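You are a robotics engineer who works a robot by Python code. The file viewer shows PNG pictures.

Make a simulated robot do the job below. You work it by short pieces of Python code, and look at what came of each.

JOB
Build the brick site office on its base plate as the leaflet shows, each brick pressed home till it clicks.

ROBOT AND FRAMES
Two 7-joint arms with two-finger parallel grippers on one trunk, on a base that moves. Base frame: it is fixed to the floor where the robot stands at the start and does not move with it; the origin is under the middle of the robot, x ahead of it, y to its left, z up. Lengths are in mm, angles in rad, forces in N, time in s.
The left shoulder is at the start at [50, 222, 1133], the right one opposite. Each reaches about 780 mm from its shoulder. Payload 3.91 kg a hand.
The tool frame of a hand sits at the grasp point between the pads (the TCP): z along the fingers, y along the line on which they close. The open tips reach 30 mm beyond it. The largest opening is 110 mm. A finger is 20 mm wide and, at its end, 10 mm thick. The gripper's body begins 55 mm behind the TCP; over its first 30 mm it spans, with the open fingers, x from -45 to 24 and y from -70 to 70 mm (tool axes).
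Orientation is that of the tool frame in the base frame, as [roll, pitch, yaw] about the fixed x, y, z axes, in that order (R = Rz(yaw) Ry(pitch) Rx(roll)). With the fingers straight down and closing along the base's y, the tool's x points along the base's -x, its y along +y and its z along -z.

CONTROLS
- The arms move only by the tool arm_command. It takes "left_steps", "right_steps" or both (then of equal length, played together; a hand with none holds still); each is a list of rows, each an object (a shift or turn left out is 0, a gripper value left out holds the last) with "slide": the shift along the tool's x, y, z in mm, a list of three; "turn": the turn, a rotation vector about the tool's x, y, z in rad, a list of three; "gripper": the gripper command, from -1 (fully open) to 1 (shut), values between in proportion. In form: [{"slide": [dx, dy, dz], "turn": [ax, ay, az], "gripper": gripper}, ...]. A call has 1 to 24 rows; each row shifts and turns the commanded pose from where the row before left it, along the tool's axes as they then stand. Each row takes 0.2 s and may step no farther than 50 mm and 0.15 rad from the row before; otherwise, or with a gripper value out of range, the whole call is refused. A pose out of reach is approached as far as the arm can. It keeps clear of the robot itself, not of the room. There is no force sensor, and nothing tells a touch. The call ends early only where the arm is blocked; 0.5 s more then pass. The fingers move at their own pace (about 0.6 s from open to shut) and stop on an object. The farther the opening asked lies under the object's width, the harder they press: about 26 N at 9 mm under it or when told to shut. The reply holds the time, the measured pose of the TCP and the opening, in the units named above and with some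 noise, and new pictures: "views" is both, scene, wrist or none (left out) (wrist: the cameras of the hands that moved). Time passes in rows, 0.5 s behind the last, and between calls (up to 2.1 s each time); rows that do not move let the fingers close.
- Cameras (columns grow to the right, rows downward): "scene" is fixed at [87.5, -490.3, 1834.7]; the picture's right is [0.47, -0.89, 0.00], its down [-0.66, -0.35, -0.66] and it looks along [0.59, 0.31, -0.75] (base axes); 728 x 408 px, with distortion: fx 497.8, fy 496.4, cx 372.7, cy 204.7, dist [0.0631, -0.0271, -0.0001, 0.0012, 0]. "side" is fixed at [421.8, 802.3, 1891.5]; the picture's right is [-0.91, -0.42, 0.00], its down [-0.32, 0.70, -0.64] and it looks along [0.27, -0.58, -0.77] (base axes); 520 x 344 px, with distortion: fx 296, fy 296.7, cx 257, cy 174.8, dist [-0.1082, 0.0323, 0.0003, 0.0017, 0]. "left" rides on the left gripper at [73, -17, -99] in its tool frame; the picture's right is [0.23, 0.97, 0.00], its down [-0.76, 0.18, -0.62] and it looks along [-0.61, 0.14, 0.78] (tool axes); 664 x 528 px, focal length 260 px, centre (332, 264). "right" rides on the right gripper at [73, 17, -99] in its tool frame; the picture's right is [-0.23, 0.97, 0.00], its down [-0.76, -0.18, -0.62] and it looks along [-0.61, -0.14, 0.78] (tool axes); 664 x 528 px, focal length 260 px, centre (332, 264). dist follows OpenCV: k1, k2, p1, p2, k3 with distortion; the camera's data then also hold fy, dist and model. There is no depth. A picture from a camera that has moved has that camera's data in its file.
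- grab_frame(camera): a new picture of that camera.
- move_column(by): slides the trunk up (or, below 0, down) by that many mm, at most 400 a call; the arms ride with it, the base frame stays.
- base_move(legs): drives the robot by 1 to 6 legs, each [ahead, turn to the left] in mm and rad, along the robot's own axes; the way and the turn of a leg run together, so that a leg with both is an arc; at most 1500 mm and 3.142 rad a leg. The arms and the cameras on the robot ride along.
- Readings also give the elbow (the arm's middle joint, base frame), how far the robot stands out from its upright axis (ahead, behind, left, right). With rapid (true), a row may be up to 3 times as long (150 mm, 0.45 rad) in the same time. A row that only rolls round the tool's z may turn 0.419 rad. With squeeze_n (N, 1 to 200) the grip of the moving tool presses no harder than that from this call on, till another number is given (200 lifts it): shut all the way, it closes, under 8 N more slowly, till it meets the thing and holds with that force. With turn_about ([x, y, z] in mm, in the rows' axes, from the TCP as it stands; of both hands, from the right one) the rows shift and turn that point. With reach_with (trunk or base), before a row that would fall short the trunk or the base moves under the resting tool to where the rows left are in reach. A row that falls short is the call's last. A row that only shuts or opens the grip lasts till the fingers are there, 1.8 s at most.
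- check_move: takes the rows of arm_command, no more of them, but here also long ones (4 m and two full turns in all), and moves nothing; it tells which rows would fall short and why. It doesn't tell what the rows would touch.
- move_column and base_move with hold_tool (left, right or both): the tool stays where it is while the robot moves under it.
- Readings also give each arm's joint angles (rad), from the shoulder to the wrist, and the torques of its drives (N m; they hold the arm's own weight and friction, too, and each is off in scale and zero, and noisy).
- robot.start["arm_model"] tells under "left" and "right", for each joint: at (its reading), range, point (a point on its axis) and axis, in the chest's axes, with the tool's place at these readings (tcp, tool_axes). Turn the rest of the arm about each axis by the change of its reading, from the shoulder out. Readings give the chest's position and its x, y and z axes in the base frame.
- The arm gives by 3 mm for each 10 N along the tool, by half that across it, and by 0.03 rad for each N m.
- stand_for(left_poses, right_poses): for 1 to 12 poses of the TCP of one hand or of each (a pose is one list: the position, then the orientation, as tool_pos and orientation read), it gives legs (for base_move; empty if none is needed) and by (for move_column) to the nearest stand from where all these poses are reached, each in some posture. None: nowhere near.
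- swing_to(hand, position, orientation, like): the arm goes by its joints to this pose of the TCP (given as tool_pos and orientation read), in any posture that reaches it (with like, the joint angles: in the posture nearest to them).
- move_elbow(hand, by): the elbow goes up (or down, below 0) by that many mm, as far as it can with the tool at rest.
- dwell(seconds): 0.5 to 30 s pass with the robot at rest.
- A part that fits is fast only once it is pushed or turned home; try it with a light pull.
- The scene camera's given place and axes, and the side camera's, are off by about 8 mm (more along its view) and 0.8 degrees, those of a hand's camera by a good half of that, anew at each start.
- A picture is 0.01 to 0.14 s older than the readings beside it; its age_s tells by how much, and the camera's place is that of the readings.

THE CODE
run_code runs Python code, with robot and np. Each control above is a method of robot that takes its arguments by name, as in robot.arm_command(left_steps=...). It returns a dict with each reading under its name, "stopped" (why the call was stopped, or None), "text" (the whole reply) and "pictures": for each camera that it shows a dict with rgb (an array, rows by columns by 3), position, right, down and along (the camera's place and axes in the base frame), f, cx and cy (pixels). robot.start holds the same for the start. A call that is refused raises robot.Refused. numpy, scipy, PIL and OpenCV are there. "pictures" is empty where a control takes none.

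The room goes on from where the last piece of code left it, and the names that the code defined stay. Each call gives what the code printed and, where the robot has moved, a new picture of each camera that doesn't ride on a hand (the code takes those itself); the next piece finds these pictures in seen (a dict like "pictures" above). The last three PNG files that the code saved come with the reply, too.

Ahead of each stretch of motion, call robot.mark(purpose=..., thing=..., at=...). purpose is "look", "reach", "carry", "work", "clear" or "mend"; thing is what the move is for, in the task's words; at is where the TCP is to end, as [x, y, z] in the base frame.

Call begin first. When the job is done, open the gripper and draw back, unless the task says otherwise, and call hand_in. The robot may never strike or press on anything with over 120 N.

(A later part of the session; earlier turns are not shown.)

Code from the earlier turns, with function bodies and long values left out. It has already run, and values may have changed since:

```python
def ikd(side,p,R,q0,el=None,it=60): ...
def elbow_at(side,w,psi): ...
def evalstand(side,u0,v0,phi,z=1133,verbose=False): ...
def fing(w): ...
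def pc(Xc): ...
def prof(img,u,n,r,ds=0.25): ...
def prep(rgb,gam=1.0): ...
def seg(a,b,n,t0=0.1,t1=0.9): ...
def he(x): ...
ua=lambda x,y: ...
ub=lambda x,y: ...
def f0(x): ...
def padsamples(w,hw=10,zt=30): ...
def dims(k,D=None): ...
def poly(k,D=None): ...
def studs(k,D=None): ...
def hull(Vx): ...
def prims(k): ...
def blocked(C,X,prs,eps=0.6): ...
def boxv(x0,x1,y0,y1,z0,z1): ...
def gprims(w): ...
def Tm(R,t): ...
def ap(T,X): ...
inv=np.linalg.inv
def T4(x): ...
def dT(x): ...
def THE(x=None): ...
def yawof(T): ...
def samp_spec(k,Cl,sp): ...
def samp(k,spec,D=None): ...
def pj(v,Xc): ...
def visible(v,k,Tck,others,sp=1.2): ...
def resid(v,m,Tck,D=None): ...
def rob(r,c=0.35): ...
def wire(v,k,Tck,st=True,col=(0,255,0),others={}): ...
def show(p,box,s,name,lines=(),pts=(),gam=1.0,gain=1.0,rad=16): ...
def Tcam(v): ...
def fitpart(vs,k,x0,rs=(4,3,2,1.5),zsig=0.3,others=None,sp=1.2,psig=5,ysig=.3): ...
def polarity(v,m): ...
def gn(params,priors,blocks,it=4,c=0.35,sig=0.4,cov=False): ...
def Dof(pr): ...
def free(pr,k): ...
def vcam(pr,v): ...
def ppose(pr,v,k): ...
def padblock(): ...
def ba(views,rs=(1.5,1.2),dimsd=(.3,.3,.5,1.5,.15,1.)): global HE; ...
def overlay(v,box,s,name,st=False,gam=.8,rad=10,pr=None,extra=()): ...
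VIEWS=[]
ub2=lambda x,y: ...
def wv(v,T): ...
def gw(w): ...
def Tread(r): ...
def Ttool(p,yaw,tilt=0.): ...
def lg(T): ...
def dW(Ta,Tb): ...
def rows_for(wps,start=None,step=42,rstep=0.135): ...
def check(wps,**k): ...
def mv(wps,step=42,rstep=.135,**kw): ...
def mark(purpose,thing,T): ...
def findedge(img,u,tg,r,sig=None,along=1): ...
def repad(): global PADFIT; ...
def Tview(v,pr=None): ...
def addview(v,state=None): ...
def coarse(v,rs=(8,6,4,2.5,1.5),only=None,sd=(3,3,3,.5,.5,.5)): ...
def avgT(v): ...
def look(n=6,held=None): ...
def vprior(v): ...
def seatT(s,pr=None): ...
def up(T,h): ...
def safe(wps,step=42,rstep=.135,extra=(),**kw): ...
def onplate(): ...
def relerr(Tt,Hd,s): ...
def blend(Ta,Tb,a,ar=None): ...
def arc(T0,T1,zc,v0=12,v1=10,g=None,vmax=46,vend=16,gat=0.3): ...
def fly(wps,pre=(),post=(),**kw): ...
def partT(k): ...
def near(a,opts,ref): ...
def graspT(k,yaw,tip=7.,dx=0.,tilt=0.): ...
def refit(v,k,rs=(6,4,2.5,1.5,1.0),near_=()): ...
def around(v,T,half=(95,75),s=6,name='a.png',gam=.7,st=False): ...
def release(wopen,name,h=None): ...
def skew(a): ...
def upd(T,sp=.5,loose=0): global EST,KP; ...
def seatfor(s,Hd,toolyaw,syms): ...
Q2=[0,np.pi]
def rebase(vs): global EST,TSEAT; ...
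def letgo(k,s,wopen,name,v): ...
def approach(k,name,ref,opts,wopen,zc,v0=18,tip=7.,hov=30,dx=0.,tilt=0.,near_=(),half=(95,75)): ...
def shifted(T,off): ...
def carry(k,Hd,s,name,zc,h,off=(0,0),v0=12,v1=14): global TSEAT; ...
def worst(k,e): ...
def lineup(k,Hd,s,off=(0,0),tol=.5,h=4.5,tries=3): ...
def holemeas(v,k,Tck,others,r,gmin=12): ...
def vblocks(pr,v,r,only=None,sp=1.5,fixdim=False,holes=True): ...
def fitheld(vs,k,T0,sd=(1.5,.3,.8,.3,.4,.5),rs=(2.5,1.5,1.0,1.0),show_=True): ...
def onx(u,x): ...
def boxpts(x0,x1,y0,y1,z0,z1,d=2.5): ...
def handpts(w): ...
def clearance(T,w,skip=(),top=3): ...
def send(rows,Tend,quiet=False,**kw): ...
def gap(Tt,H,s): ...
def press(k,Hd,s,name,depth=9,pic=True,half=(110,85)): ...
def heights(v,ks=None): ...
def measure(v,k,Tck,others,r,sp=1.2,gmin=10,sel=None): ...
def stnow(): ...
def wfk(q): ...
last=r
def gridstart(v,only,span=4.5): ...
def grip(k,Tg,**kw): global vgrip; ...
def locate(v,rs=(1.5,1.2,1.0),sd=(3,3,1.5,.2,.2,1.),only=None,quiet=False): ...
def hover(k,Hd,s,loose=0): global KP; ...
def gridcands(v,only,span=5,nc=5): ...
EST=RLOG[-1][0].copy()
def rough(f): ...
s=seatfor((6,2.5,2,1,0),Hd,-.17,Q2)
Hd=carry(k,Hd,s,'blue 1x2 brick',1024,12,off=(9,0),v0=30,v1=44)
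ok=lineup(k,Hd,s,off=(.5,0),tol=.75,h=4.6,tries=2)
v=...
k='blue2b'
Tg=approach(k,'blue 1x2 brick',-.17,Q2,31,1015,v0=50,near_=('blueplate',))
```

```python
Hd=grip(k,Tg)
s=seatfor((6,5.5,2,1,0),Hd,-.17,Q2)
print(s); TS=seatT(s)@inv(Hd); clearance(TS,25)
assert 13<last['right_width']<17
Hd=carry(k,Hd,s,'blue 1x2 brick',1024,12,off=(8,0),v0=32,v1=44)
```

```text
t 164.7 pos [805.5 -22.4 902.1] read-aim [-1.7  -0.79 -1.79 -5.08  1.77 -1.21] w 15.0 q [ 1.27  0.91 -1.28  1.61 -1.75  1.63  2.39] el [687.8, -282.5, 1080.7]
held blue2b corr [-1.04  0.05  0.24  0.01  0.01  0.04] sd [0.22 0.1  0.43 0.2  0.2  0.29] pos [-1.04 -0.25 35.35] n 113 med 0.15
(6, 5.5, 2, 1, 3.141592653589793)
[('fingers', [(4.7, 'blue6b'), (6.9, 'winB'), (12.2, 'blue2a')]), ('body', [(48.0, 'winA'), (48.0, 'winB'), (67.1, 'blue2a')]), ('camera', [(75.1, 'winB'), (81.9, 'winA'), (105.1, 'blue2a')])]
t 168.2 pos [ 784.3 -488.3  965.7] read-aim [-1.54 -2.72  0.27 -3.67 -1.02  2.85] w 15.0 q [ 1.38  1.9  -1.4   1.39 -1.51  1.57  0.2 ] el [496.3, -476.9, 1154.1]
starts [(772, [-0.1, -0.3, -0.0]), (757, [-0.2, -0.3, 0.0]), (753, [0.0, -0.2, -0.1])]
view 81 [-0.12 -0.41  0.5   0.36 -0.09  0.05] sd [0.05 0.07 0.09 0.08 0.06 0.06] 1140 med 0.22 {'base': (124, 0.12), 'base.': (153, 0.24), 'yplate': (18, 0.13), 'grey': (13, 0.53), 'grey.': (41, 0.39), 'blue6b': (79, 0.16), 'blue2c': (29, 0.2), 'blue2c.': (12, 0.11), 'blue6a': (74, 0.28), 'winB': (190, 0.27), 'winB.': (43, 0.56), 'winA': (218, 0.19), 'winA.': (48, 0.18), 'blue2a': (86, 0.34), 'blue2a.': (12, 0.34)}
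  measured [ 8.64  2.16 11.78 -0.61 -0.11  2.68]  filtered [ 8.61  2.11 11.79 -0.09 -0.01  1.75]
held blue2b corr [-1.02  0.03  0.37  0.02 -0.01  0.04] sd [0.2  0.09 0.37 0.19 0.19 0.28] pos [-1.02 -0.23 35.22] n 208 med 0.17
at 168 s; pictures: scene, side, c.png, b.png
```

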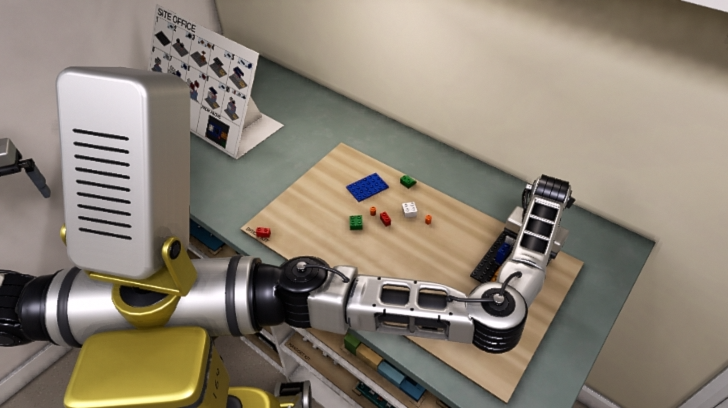

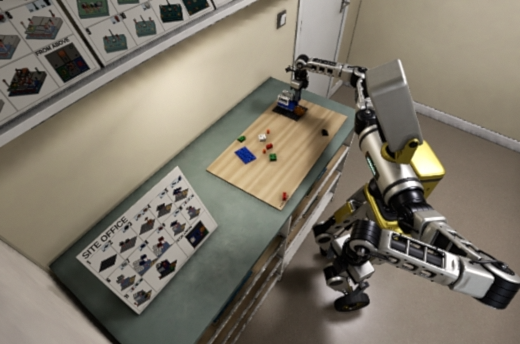

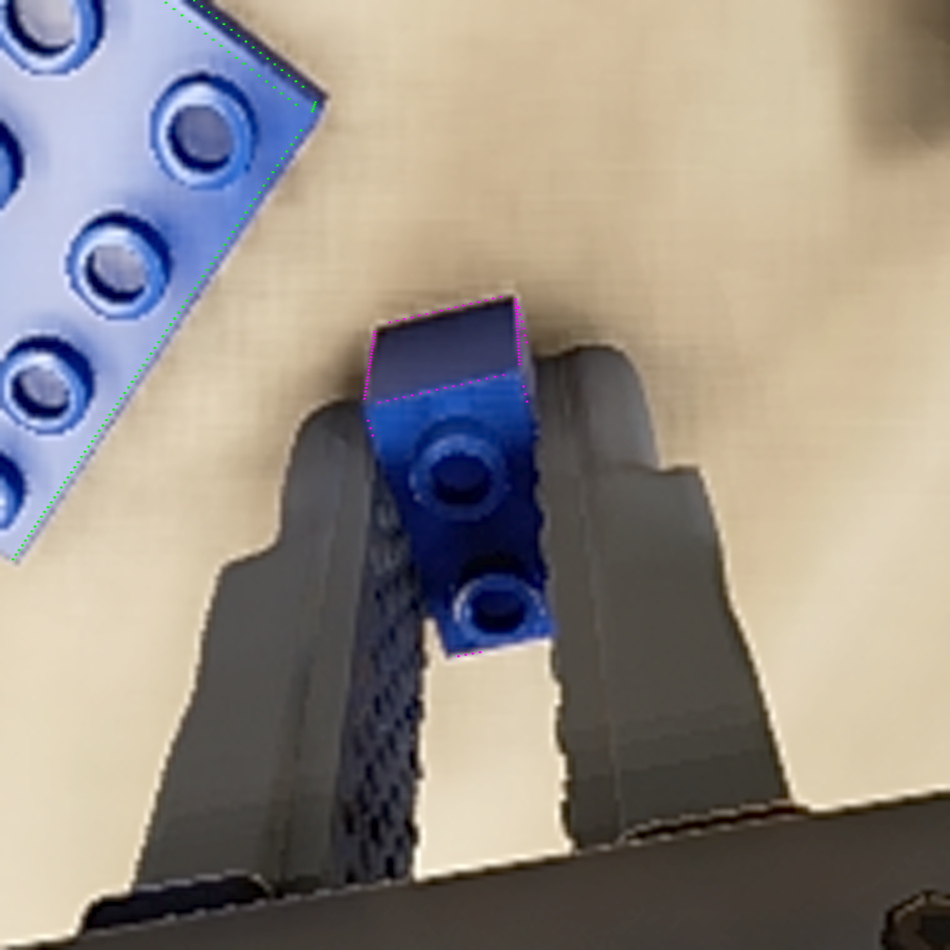

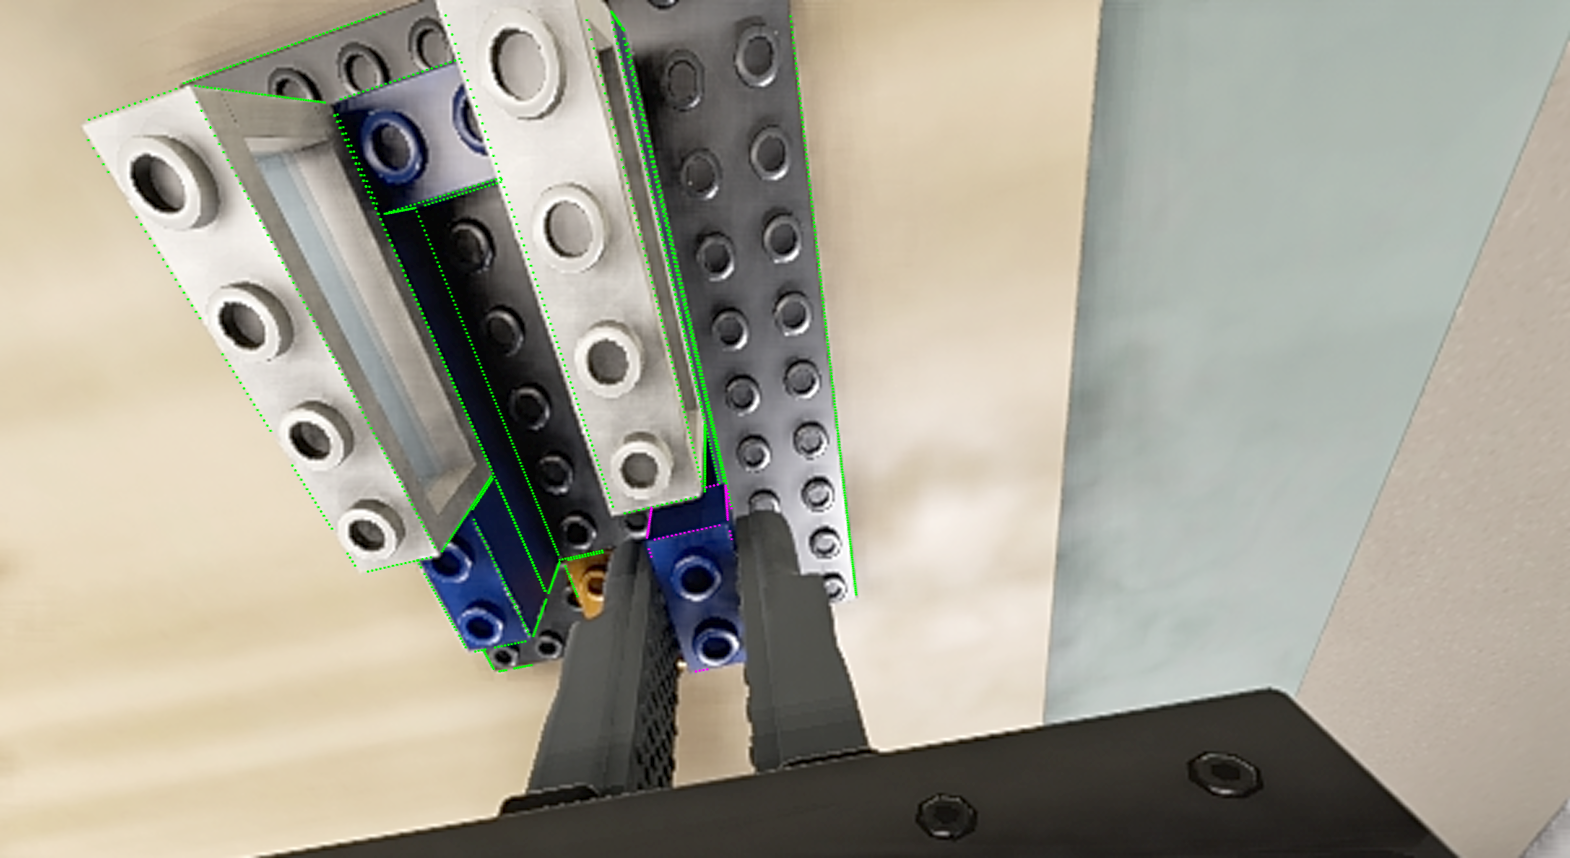

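```python
heights(VIEWS[-1],['winA','winB','blue2a'])
ok=lineup(k,Hd,s,off=(.5,0),tol=.75,h=4.6,tries=2)
print(ok)
if ok:
    v,Tt=press(k,Hd,s,'blue 1x2 brick',depth=7)
```

```text
winB dz 0.38 +- 0.24 tilt [-11.8   4.6] n 329
    winA dz -0.02 +- 0.15 tilt [ 1.6 -0.6] n 374
    blue2a dz -0.24 +- 0.21 tilt [-0.8  1.8] n 137
t 169.1 pos [ 792.9 -486.6  958. ] read-aim [-0.34  0.14  0.1  -2.65 -1.37  2.87] w 15.0 q [ 1.37  1.87 -1.42  1.35 -1.51  1.54  0.19] el [501.5, -474.9, 1152.1]
starts [(724, [0.1, -0.4, -0.1]), (698, [0.3, -0.3, -0.3]), (673, [-0.0, -0.4, 0.1])]
view 82 [ 0.1  -0.47 -0.27  0.33 -0.22 -0.09] sd [0.05 0.06 0.09 0.08 0.06 0.06] 1104 med 0.25 {'base': (186, 0.19), 'base.': (150, 0.3), 'yellow': (25, 0.2), 'grey.': (34, 0.48), 'blue6b': (14, 0.18), 'blue2c': (35, 0.5), 'blue2c.': (12, 0.21), 'blue6a': (56, 0.26), 'winB': (229, 0.28), 'winB.': (41, 0.64), 'winA': (213, 0.19), 'winA.': (47, 0.21), 'blue2a': (51, 0.35), 'blue2a.': (11, 0.32)}
  measured [ 0.46 -0.53  4.14 -1.44 -0.61  3.62]  filtered [ 0.45 -0.39  4.24 -0.12 -0.06  1.46]
True
t 170.2 pos [ 793.5 -486.3  954.1] read-aim [-0.23  0.52  7.8  -5.1  -4.01  0.85] w 15.0 q [ 1.37  1.86 -1.42  1.35 -1.51  1.54  0.19] el [504.7, -476.9, 1147.8]
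starts [(628, [0.0, 0.2, -0.2]), (604, [-0.2, 0.2, -0.2]), (567, [0.1, 0.3, -0.8])]
view 83 [ 0.08  0.23  0.37  0.89  0.01 -0.26] sd [0.04 0.06 0.08 0.08 0.06 0.06] 1175 med 0.35 {'base': (186, 0.19), 'base.': (153, 0.37), 'yellow': (30, 0.31), 'yellow.': (12, 0.15), 'yplate': (6, 0.35), 'grey.': (29, 0.73), 'blue6b': (62, 0.44), 'blue2c': (30, 0.22), 'blue2c.': (12, 0.53), 'blue6a': (56, 0.38), 'winB': (232, 0.43), 'winB.': (48, 0.6), 'winA': (211, 0.3), 'winA.': (48, 0.21), 'blue2a': (49, 0.36), 'blue2a.': (11, 0.4)}
  by the old grip [-0.22  0.15  0.25 -4.41  3.56  3.54] gap -0.16
held blue2b corr [ 0.    0.19  0.22 -0.02 -0.02  0.07] sd [0.28 0.13 0.48 0.47 0.49 0.29] pos [-1.02 -0.42 35.  ] n 44 med 0.3
  refitted [-0.22 -0.04  0.46 -4.21  3.77  4.22] gap 0.13
at 170 s; pictures: scene, side, a.png
```

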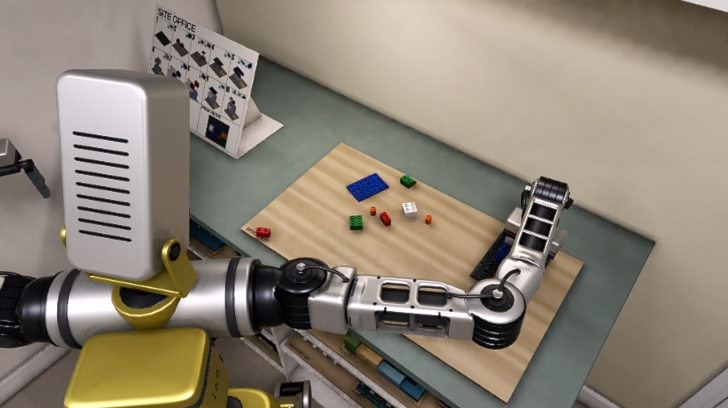

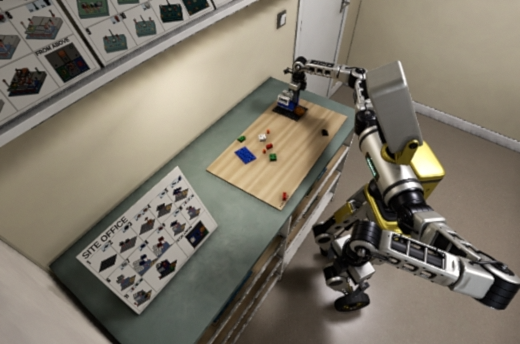

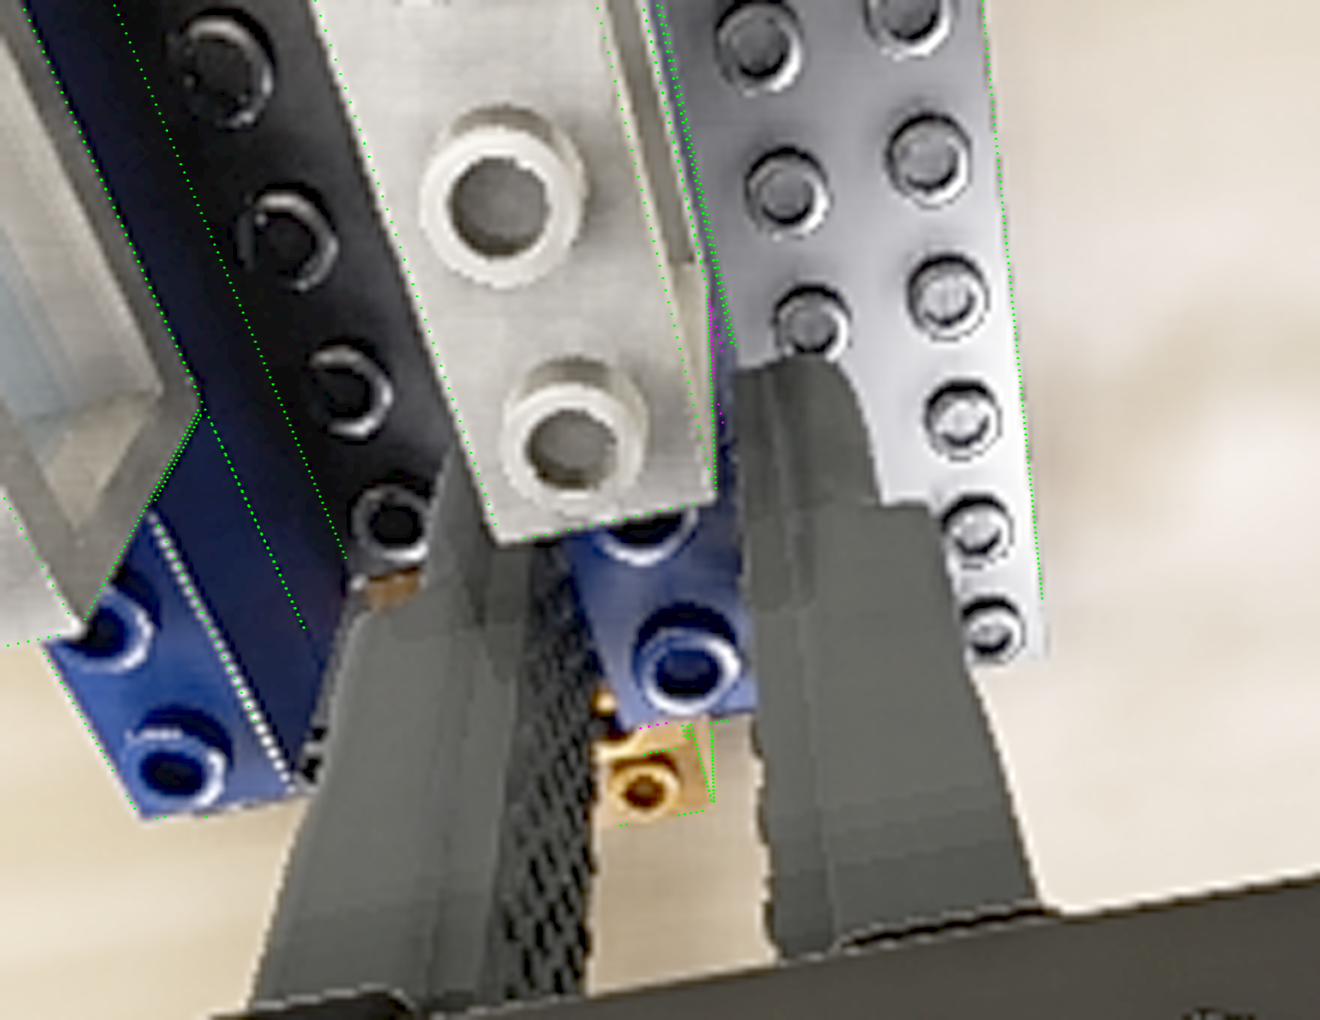

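```python
letgo(k,s,25,'blue 1x2 brick',v)
k='redA'
Tg=approach(k,'red 1x2 brick',-.17,Q2,31,1017,v0=51,near_=('white','orA'))
print(np.round(dW(EST,Tg),1)); clearance(Tg,31,skip=(k,))
```

```text
plate [ 812.4  -465.43  298.08] shift [-0.11 -0.1   0.05 -1.8 ]
yaw 0.9476208287392467
t 174.1 pos [ 801.6 -147.9  931.7] read-aim [ 0.13 -0.94 -2.19  0.11 -3.27  2.38] w 31.0 q [ 1.29  1.3  -1.28  1.8  -1.64  1.61  0.09] el [637.0, -385.8, 1110.3]
refit redA [ 800.89 -147.63 -219.37] moved [-0.58 -0.67  0.03] view [ 0.92  0.25 -0.18 -0.02  0.02  0.  ] {'orA': (110, 0.15), 'orA.': (12, 0.1), 'redA': (119, 0.34), 'redA.': (24, 0.28), 'white': (221, 0.1), 'white.': (48, 0.24)}
[ 1.2  1.1 29.2 -0.3 -0.4  0.3]
[('fingers', [(16.2, 'orA'), (17.8, 'white'), (25.5, 'green')]), ('body', [(68.8, 'green'), (68.8, 'orA'), (68.8, 'white')]), ('camera', [(95.9, 'orA'), (101.2, 'white'), (105.8, 'green')])]
at 174 s; pictures: scene, side, c.png
```

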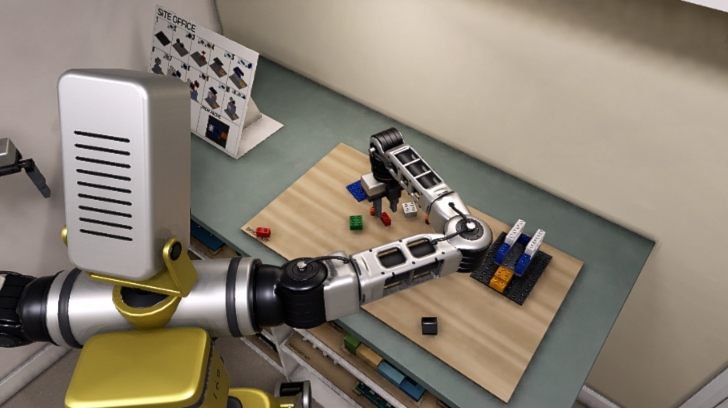

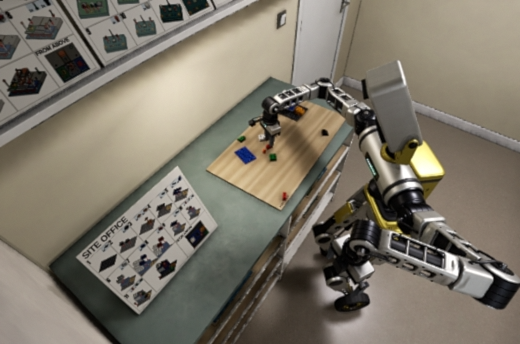

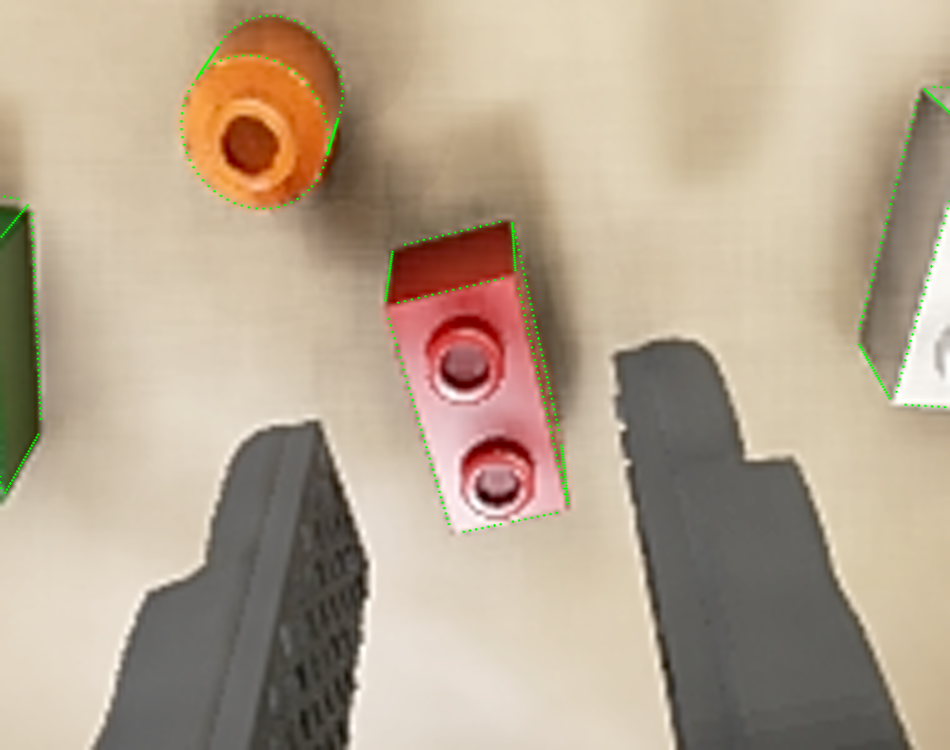

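```python
Hd=grip(k,Tg)
s=seatfor((6,5.5,3,1,0),Hd,-.17,Q2)
print(s); TS=seatT(s)@inv(Hd); clearance(TS,25)
assert 13<last['right_width']<17
Hd=carry(k,Hd,s,'red 1x2 brick',1026,12,off=(7,0),v0=34,v1=26)
```

```text
t 175.6 pos [ 800.8 -147.8  905. ] read-aim [-0.09 -0.17  1.11  0.92 -3.86  0.07] w 14.6 q [ 1.24  1.3  -1.3   1.8  -1.67  1.54  0.09] el [636.4, -386.3, 1106.6]
held redA corr [ 0.29  0.03 -0.11  0.01  0.02 -0.03] sd [0.23 0.12 0.45 0.2  0.2  0.29] pos [-0.3  -0.17 37.61] n 111 med 0.26
(6, 5.5, 3, 1, 0)
[('fingers', [(5.8, 'blue2b'), (7.6, 'winB'), (14.1, 'winA')]), ('body', [(69.5, 'winA'), (69.5, 'winB'), (88.6, 'blue2a')]), ('camera', [(96.6, 'winB'), (101.9, 'winA'), (120.1, 'blue2b')])]
t 178.5 pos [ 785.2 -485.6  987.9] read-aim [-0.8   0.04  1.02  0.18 -1.85 -6.51] w 14.6 q [ 1.38  1.9  -1.31  1.38 -1.52  1.65  0.21] el [496.2, -476.0, 1153.6]
starts [(785, [0.2, 0.9, -0.2]), (784, [0.3, 1.0, -0.3]), (743, [0.2, 1.0, -0.2])]
view 86 [ 0.15  0.8   0.31  0.28 -0.12 -0.15] sd [0.07 0.08 0.1  0.08 0.06 0.07] 1204 med 0.23 {'base': (133, 0.08), 'base.': (186, 0.23), 'yplate': (30, 0.24), 'grey': (24, 0.44), 'grey.': (46, 0.45), 'blue6b': (22, 0.22), 'blue2c': (31, 0.51), 'blue2c.': (12, 0.18), 'blue6a': (65, 0.23), 'winB': (219, 0.25), 'winB.': (47, 0.8), 'winA': (232, 0.21), 'winA.': (48, 0.21), 'blue2a': (80, 0.3), 'blue2a.': (10, 0.28), 'blue2b': (19, 0.7)}
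  measured [ 6.95  1.1  12.03 -3.92  1.54 -3.39]  filtered [ 7.01  1.18 12.03 -0.34  0.14 -2.21]
held redA corr [ 0.31 -0.    0.01  0.02  0.03 -0.01] sd [0.21 0.09 0.4  0.19 0.19 0.27] pos [-0.31 -0.2  37.49] n 221 med 0.23
at 178 s; pictures: scene, side, c.png, b.png
```

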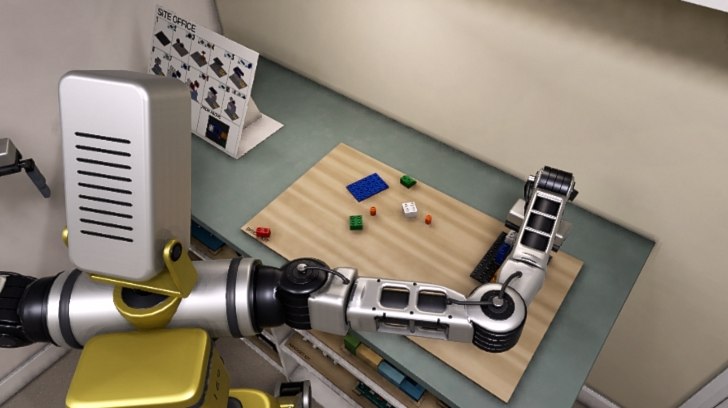

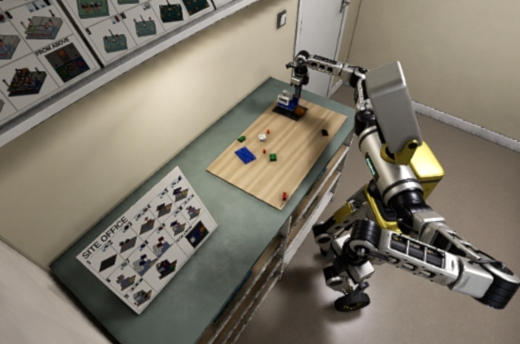

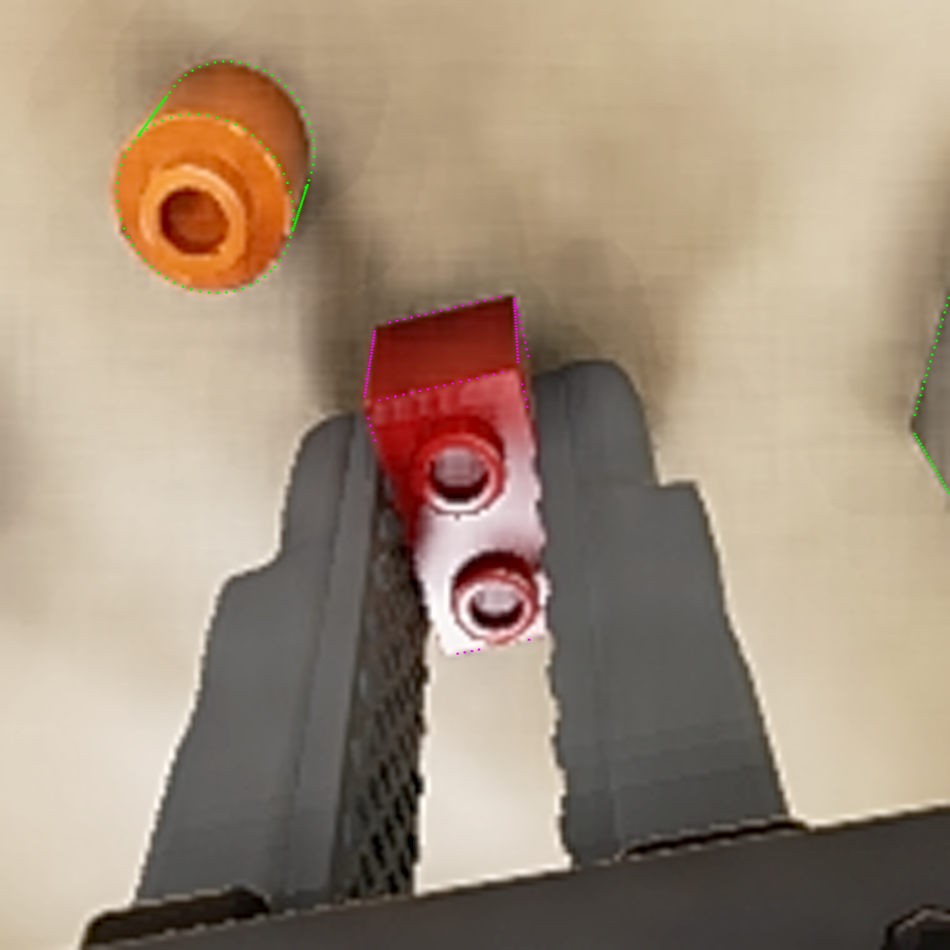

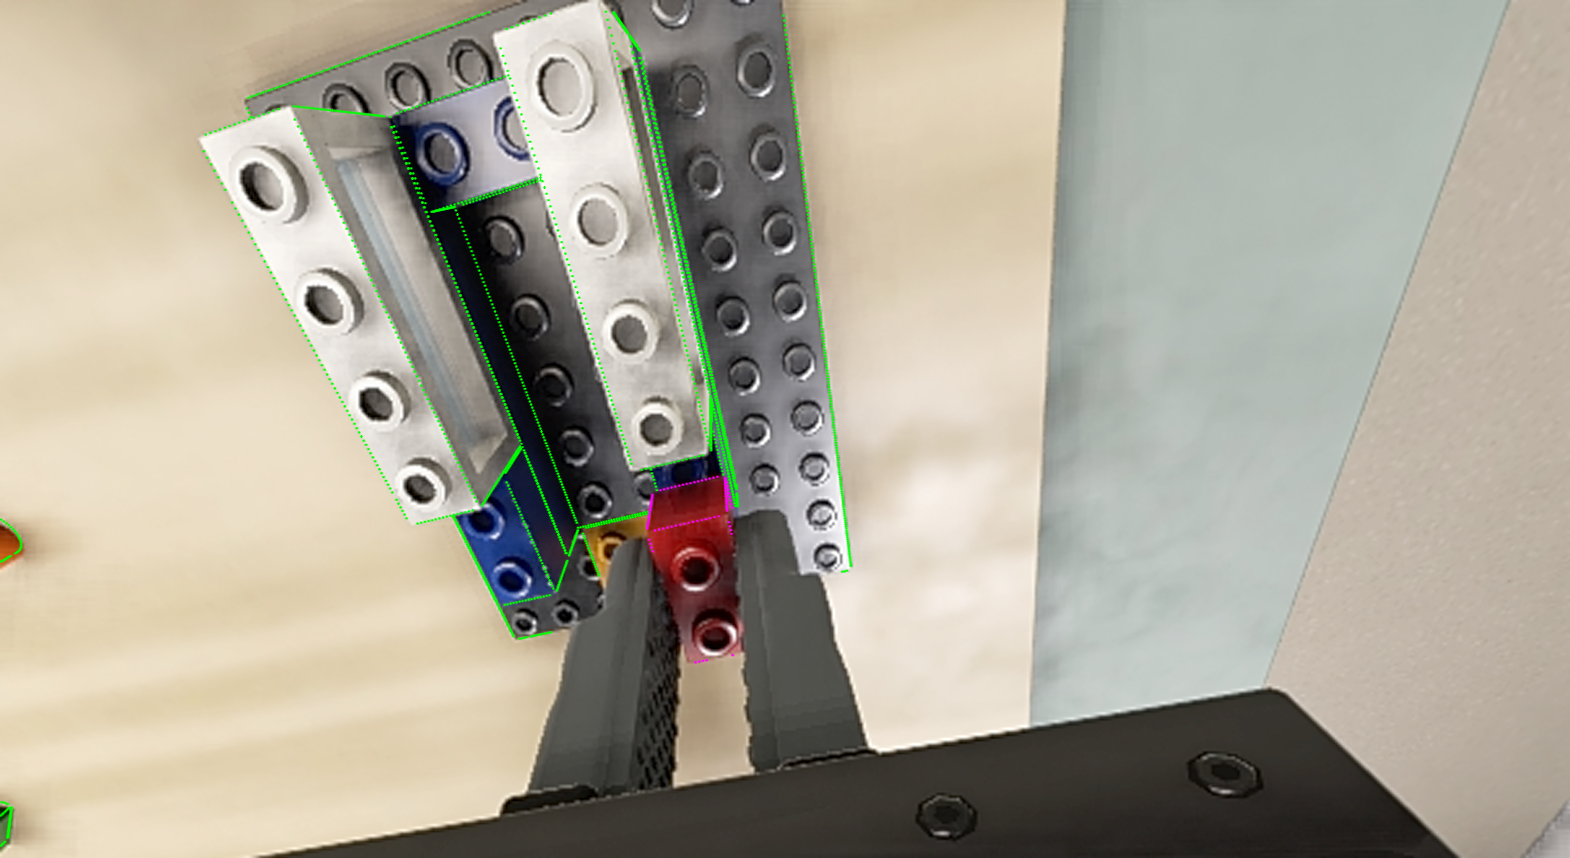

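```python
ok=lineup(k,Hd,s,off=(.5,0),tol=.75,h=4.6,tries=2)
print(ok)
if ok:
    v,Tt=press(k,Hd,s,'red 1x2 brick',depth=7)
```

```text
t 179.2 pos [ 792.3 -486.1  978.2] read-aim [-0.13  0.62 -1.17  0.11 -1.93 -6.37] w 14.6 q [ 1.37  1.87 -1.32  1.35 -1.52  1.63  0.2 ] el [501.5, -475.0, 1148.4]
starts [(742, [-0.4, 0.3, -0.2]), (735, [-0.3, 0.4, -0.2]), (691, [-0.0, 0.5, -0.5])]
view 87 [-0.39  0.26 -1.06  0.34 -0.07 -0.22] sd [0.07 0.08 0.11 0.08 0.07 0.07] 1143 med 0.23 {'base': (142, 0.06), 'base.': (173, 0.2), 'yplate': (8, 0.17), 'grey': (7, 0.19), 'grey.': (33, 0.47), 'blue6b': (14, 0.13), 'blue2c': (39, 0.38), 'blue2c.': (12, 0.26), 'blue6a': (71, 0.27), 'winB': (229, 0.19), 'winB.': (48, 0.86), 'winA': (229, 0.23), 'winA.': (47, 0.22), 'blue2a': (66, 0.26), 'blue2a.': (11, 0.14), 'blue2b': (14, 0.94)}
  measured [ 0.51 -0.52  4.84 -4.96  2.54 -3.79]  filtered [ 0.58 -0.27  4.79 -0.37  0.21 -1.5 ]
t 179.9 pos [ 792.1 -486.2  978.2] read-aim [-0.82  0.6  -0.77 -2.87 -0.43 -1.39] w 14.6 q [ 1.36  1.87 -1.32  1.35 -1.52  1.63  0.2 ] el [502.2, -476.8, 1150.5]
starts [(718, [0.2, -0.5, -0.5]), (703, [0.3, -0.5, -0.4]), (658, [0.4, -0.2, -0.7])]
view 88 [ 0.22 -0.62 -0.99  0.26 -0.32 -0.47] sd [0.07 0.08 0.11 0.08 0.07 0.07] 1164 med 0.25 {'base': (157, 0.06), 'base.': (174, 0.28), 'yplate': (9, 0.3), 'grey': (7, 0.19), 'grey.': (34, 0.38), 'blue6b': (14, 0.15), 'blue2c': (39, 0.25), 'blue2c.': (12, 0.12), 'blue6a': (72, 0.26), 'winB': (228, 0.31), 'winB.': (47, 0.79), 'winA': (232, 0.26), 'winA.': (46, 0.23), 'blue2a': (67, 0.28), 'blue2a.': (12, 0.23), 'blue2b': (14, 0.49)}
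  measured [ 0.49 -0.68  4.32 -0.05 -3.14  4.97]  filtered [ 0.29 -0.52  4.29 -0.   -0.24  1.43]
t 180.2 pos [ 792.2 -486.   978.1] read-aim [-0.72  0.8  -0.87 -2.04 -1.58 -1.38] w 14.6 q [ 1.36  1.87 -1.32  1.35 -1.52  1.63  0.2 ] el [502.2, -476.8, 1150.5]
starts [(748, [0.0, -0.4, -0.1]), (730, [0.2, -0.2, -0.2]), (648, [0.3, -0.0, -0.5])]
view 89 [ 0.09 -0.38 -1.11  0.36 -0.18 -0.19] sd [0.07 0.08 0.11 0.08 0.07 0.07] 1159 med 0.25 {'base': (155, 0.07), 'base.': (174, 0.26), 'yplate': (8, 0.21), 'grey': (6, 0.3), 'grey.': (34, 0.44), 'blue6b': (14, 0.23), 'blue2c': (40, 0.37), 'blue2c.': (12, 0.2), 'blue6a': (72, 0.28), 'winB': (227, 0.32), 'winB.': (48, 0.82), 'winA': (232, 0.23), 'winA.': (47, 0.27), 'blue2a': (66, 0.27), 'blue2a.': (10, 0.14), 'blue2b': (14, 0.56)}
  measured [ 0.45 -0.76  4.32 -1.85 -0.94  2.16]  filtered [ 0.32 -0.53  4.29 -0.12 -0.07  0.49]
False
at 180 s; pictures: scene, side
```

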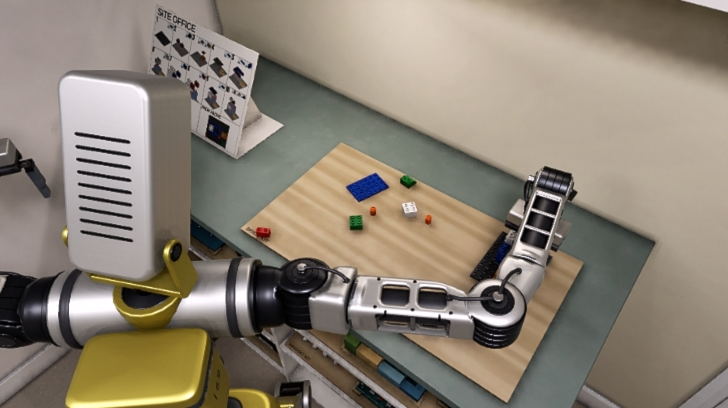

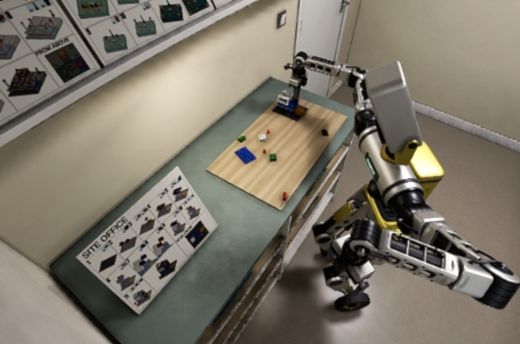

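```python
v,Tt=press(k,Hd,s,'red 1x2 brick',depth=7)
heights(v,['winA','winB','blue2a'])
```

```text
t 181.4 pos [ 793.1 -485.2  976. ] read-aim [ 0.18  1.6   8.23 -1.37 -3.72 -1.38] w 14.6 q [ 1.36  1.87 -1.34  1.34 -1.52  1.61  0.19] el [502.2, -476.8, 1150.5]
starts [(698, [-0.4, 0.9, -0.3]), (659, [-0.3, 1.1, -0.5]), (582, [-0.6, 0.9, 0.1])]
view 90 [-0.4   0.72  0.03  0.29 -0.23 -0.24] sd [0.06 0.08 0.11 0.09 0.07 0.07] 1169 med 0.26 {'base': (152, 0.06), 'base.': (174, 0.28), 'yellow': (8, 0.28), 'yplate': (9, 0.27), 'grey': (7, 0.23), 'grey.': (36, 0.39), 'blue6b': (14, 0.1), 'blue2c': (41, 0.42), 'blue2c.': (12, 0.18), 'blue6a': (71, 0.27), 'winB': (234, 0.33), 'winB.': (46, 0.72), 'winA': (228, 0.25), 'winA.': (48, 0.27), 'blue2a': (63, 0.29), 'blue2a.': (12, 0.18), 'blue2b': (14, 0.56)}
  by the old grip [ 0.11 -0.02  0.1  -1.3   1.21  1.61] gap 0.3
held redA corr [-0.16 -0.13 -1.46  0.07 -0.11  0.01] sd [0.26 0.17 0.62 0.48 0.48 0.29] pos [-0.16 -0.33 38.95] n 40 med 0.23
  refitted [-0.05 -0.16 -1.36 -0.56  0.14  1.7 ] gap -1.37
    winB dz -0.33 +- 0.19 tilt [-13.4  -0.8] n 396
    winA dz 0.06 +- 0.16 tilt [ 4.7 -0.9] n 387
    blue2a dz -0.14 +- 0.24 tilt [1.1 0.5] n 106
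at 181 s; pictures: scene, side, a.png
```

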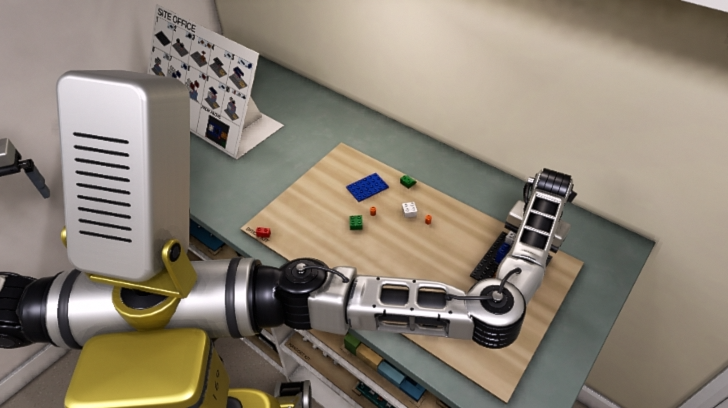

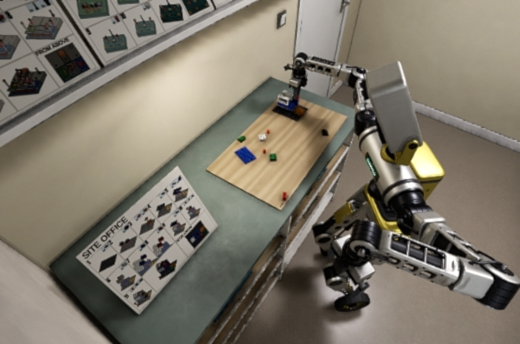

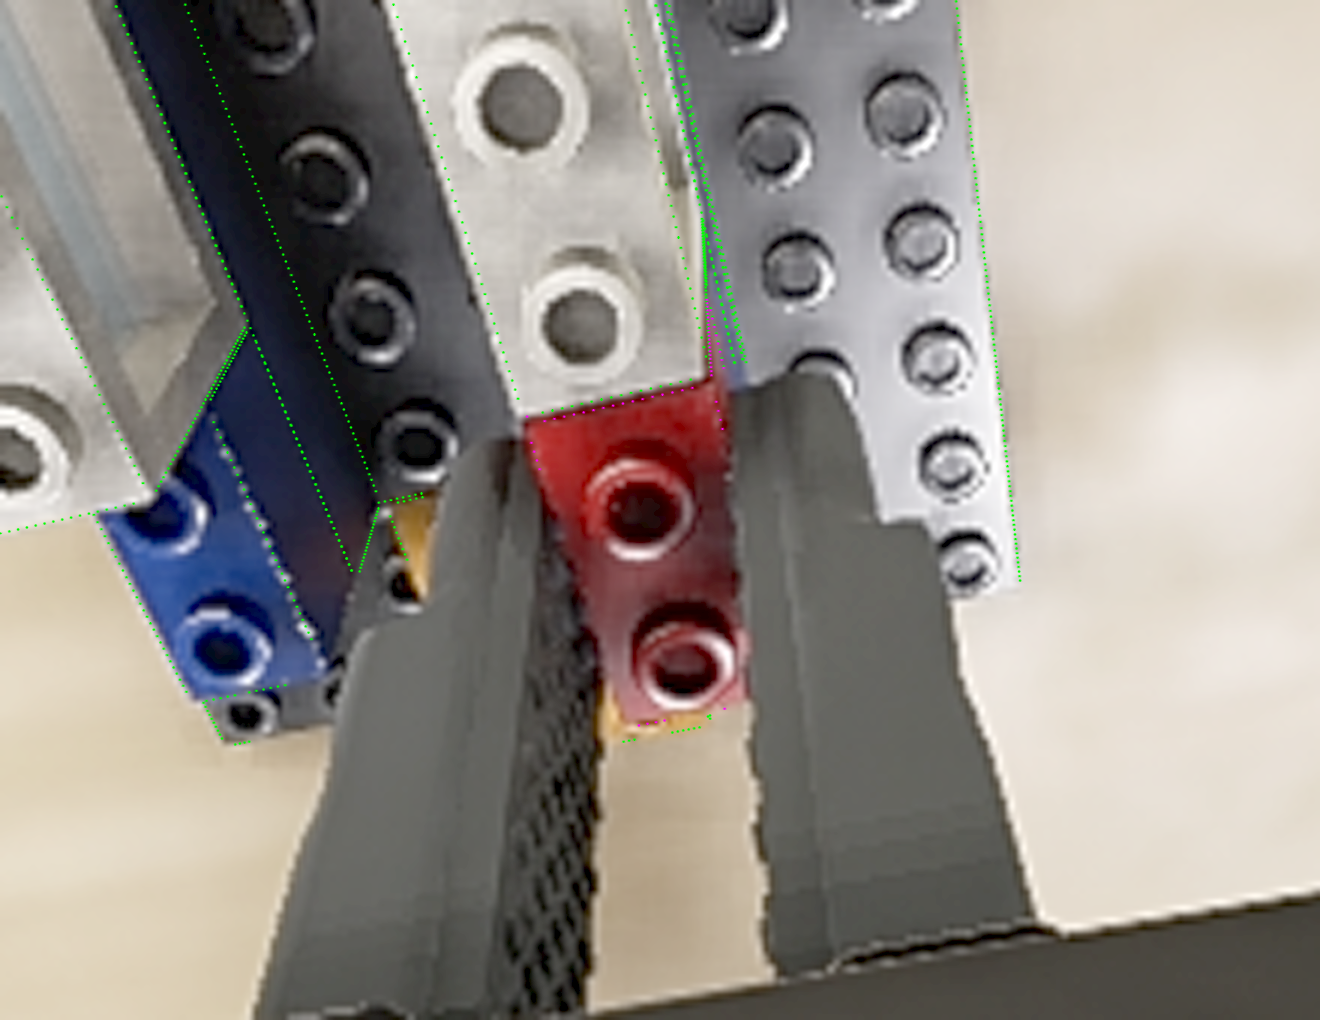

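```python
letgo(k,s,25,'red 1x2 brick',v)
k='redB'
for y in (-1.18,1.96):
    T=graspT(k,y); w=arc(EST,up(T,30),1017,v0=30,v1=4)+[(T,None)]
    print(y,len(w),robot.check_move(right_steps=rows_for(w[1::2]+w[-1:],step=200,rstep=1))['text'][:600])
print(last['right_joints'] if 'right_joints' in last else [q for q in last])
print([ (j['range']) for j in robot.start['arm_model']['right']['joints']] if 'joints' in robot.start['arm_model']['right'] else robot.start['arm_model']['right'])
```

```text
plate [ 812.61 -465.32  297.93] shift [ 0.18  0.14 -0.54 -2.16]
-1.18 18 every row is in reach
1.96 19 every row is in reach
['stopped', 'text', 'clock', 'left_tool_pos', 'left_orientation', 'left_width', 'left_joint angles', 'left_joint torques', 'left_elbow', 'right_tool_pos', 'right_orientation', 'right_width', 'right_joint angles', 'right_joint torques', 'right_elbow', "right joints allow a turn about the tool's z of", 'trunk travel left (down, up)', 'robot x, y, heading', 'stands out', 'chest position', 'chest axes', 'pictures']
{'at': [-0.05114, 1.98095, 0.57927, 1.95494, -0.97389, 1.8511, -2.53788], 'range': [[-1.15192, 2.96706], [-0.40143, 2.56563], [-2.56563, 2.56563], [0.03491, 2.51327], [-2.86234, 2.86234], [-2.00713, 2.00713], [-3.00197, 3.00197]], 'point': [[50.0, -157.8, 0.0], [50.0, -222.2, 0.0], [51.8, -304.1, 35.6], [73.3, -490.8, 127.7], [153.0, -455.8, 163.9], [307.9, -348.9, 218.0], [307.9, -349.0, 163.0]], 'axis': [[0.0, -1.0, 0.0], [-0.9987, 0.0, 0.0511], [0.0204, -0.9171, 0.3982], [-0.5075, 0.3337, 0.7944], [0.791, 0.5461, 0.2759], [-0.5679, 0.8231, -0.0009], [-0.0001, -0.0012, -1.0]], 'slides': [False, False, False, False, False, False, False], 'tcp': [307.9, -349.1, 28.0], 'tool_axes': [[-1.0, -0.0003, 0.0001], [-0.0003, 1.0, -0.0012], [-0.0001, -0.0012, -1.0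]]}
at 183 s; pictures: scene, side
```

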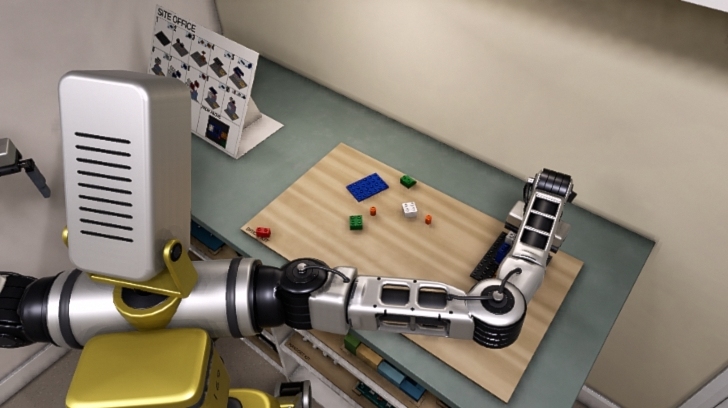

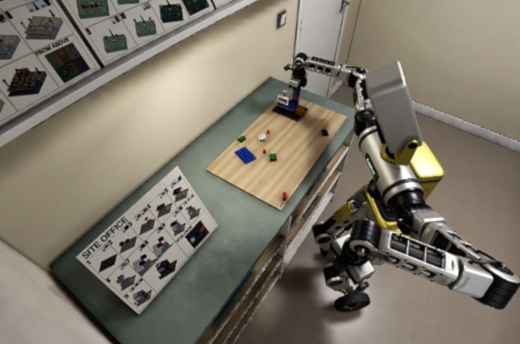

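```python
Tg=approach(k,'red 1x2 brick',1.9,Q2,32,1017,v0=31)
print(np.round(dW(EST,Tg),1))
```

```text
yaw 1.9614897122647255
t 186.6 pos [626.   98.  932.2] read-aim [-1.95 -0.08 -1.69 -3.   -0.6   1.51] w 31.6 q [ 1.45  0.56 -1.46  1.94 -1.66  1.65 -0.04] el [705.7, -176.2, 1101.1]
refit redB [ 625.34   96.21 -122.02] moved [-2.61 -1.87 -4.01] view [ 0.03  0.12  0.09 -0.   -0.01 -0.  ] {'redB': (117, 0.13), 'redB.': (24, 0.25)}
[ 1.4  2.1 28.6 -0.5 -0.1 40.9]
at 187 s; pictures: scene, side, c.png
```

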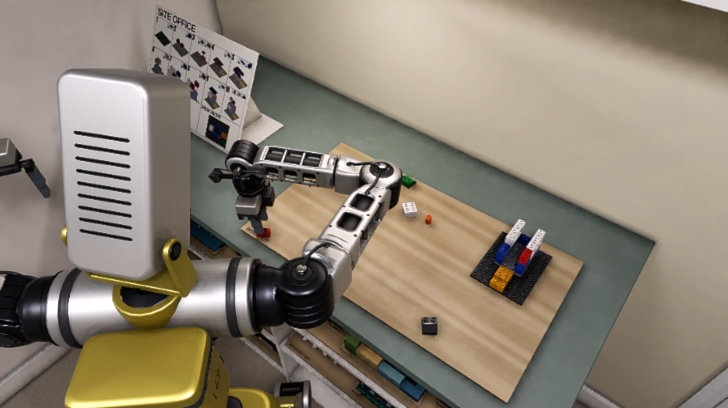

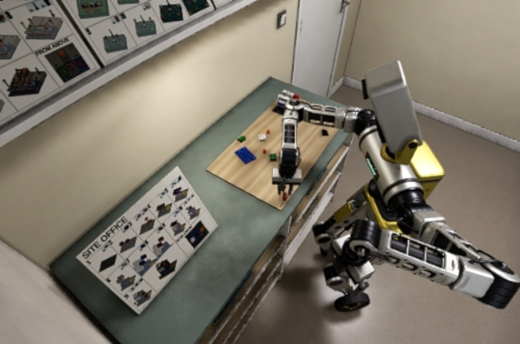

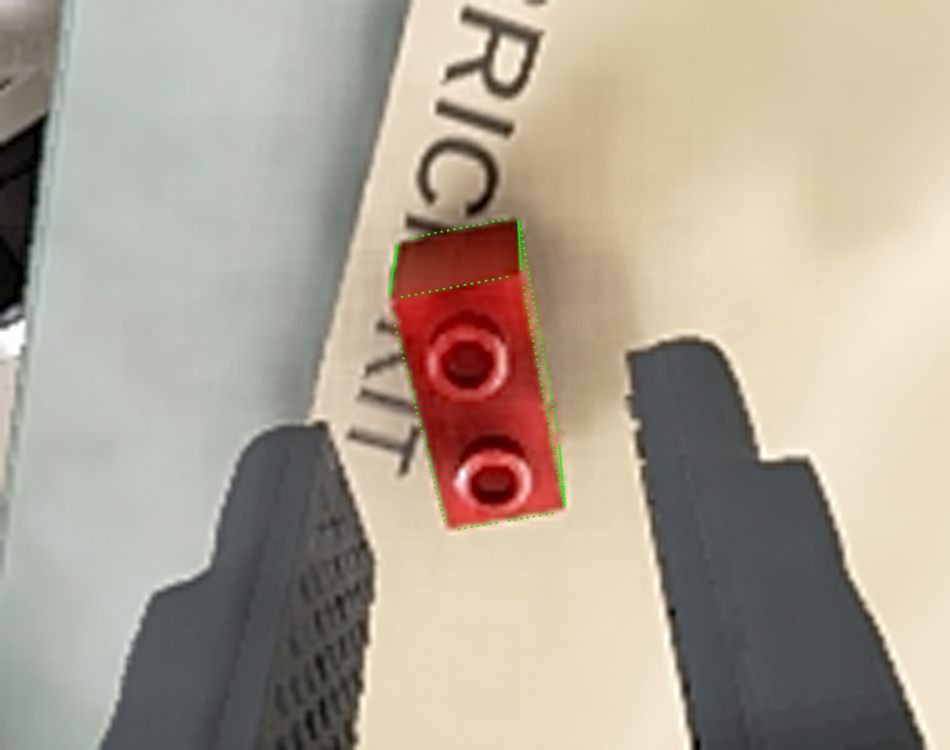

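```python
Hd=grip(k,Tg)
s=seatfor((6,2.5,3,1,0),Hd,-.17,Q2)
print(s); TS=seatT(s)@inv(Hd); clearance(TS,25)
assert 13<last['right_width']<17
Hd=carry(k,Hd,s,'red 1x2 brick',1026,12,off=(7,0),v0=25,v1=26)
```

```text
t 188.0 pos [624.5  96.7 904.3] read-aim [-0.84  0.49  0.41 -0.39 -1.84  6.59] w 14.8 q [ 1.4   0.56 -1.5   1.94 -1.72  1.6  -0.01] el [702.0, -181.5, 1089.3]
held redB corr [ 0.64  0.12 -0.04  0.    0.   -0.04] sd [0.25 0.12 0.48 0.2  0.2  0.29] pos [-0.64 -0.08 37.23] n 109 med 0.27
(6, 2.5, 3, 1, 0)
[('fingers', [(5.7, 'blue2a'), (7.3, 'winA'), (12.4, 'redA')]), ('body', [(69.0, 'redA'), (69.0, 'winA'), (69.0, 'winB')]), ('camera', [(95.9, 'winA'), (95.9, 'winB'), (101.5, 'redA')])]
t 192.1 pos [ 794.8 -438.8  987.8] read-aim [ 0.34 -0.69  1.29  0.34 -1.5   3.92] w 14.8 q [ 1.54  1.83 -1.4   1.48 -1.58  1.72  0.35] el [512.3, -478.1, 1137.1]
starts [(898, [0.2, -0.3, -0.0]), (874, [0.1, -0.3, -0.0]), (775, [-0.3, -0.2, -0.1])]
view 93 [ 0.2  -0.28 -0.76  0.07 -0.17 -0.04] sd [0.07 0.05 0.1  0.05 0.08 0.06] 1506 med 0.27 {'base': (246, 0.16), 'base.': (96, 0.25), 'yellow': (9, 0.16), 'yplate': (53, 0.39), 'yplate.': (11, 0.26), 'grey': (27, 0.49), 'grey.': (117, 0.31), 'blue6b': (132, 0.22), 'blue2c': (62, 0.43), 'blue2c.': (24, 0.26), 'blue6a': (14, 0.64), 'winB': (171, 0.46), 'winB.': (32, 0.77), 'winA': (233, 0.2), 'winA.': (48, 0.22), 'blue2a': (18, 0.24), 'blue2b': (68, 0.25), 'redA': (121, 0.29), 'redA.': (24, 0.25)}
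  measured [ 5.29  0.48 14.22 -0.77 -0.64  4.03]  filtered [ 5.3   0.5  14.16  0.18  0.05  2.73]
held redB corr [ 0.63  0.08  0.01  0.01  0.01 -0.06] sd [0.22 0.1  0.42 0.19 0.19 0.28] pos [-0.63 -0.12 37.19] n 218 med 0.26
at 192 s; pictures: scene, side, c.png, b.png
```

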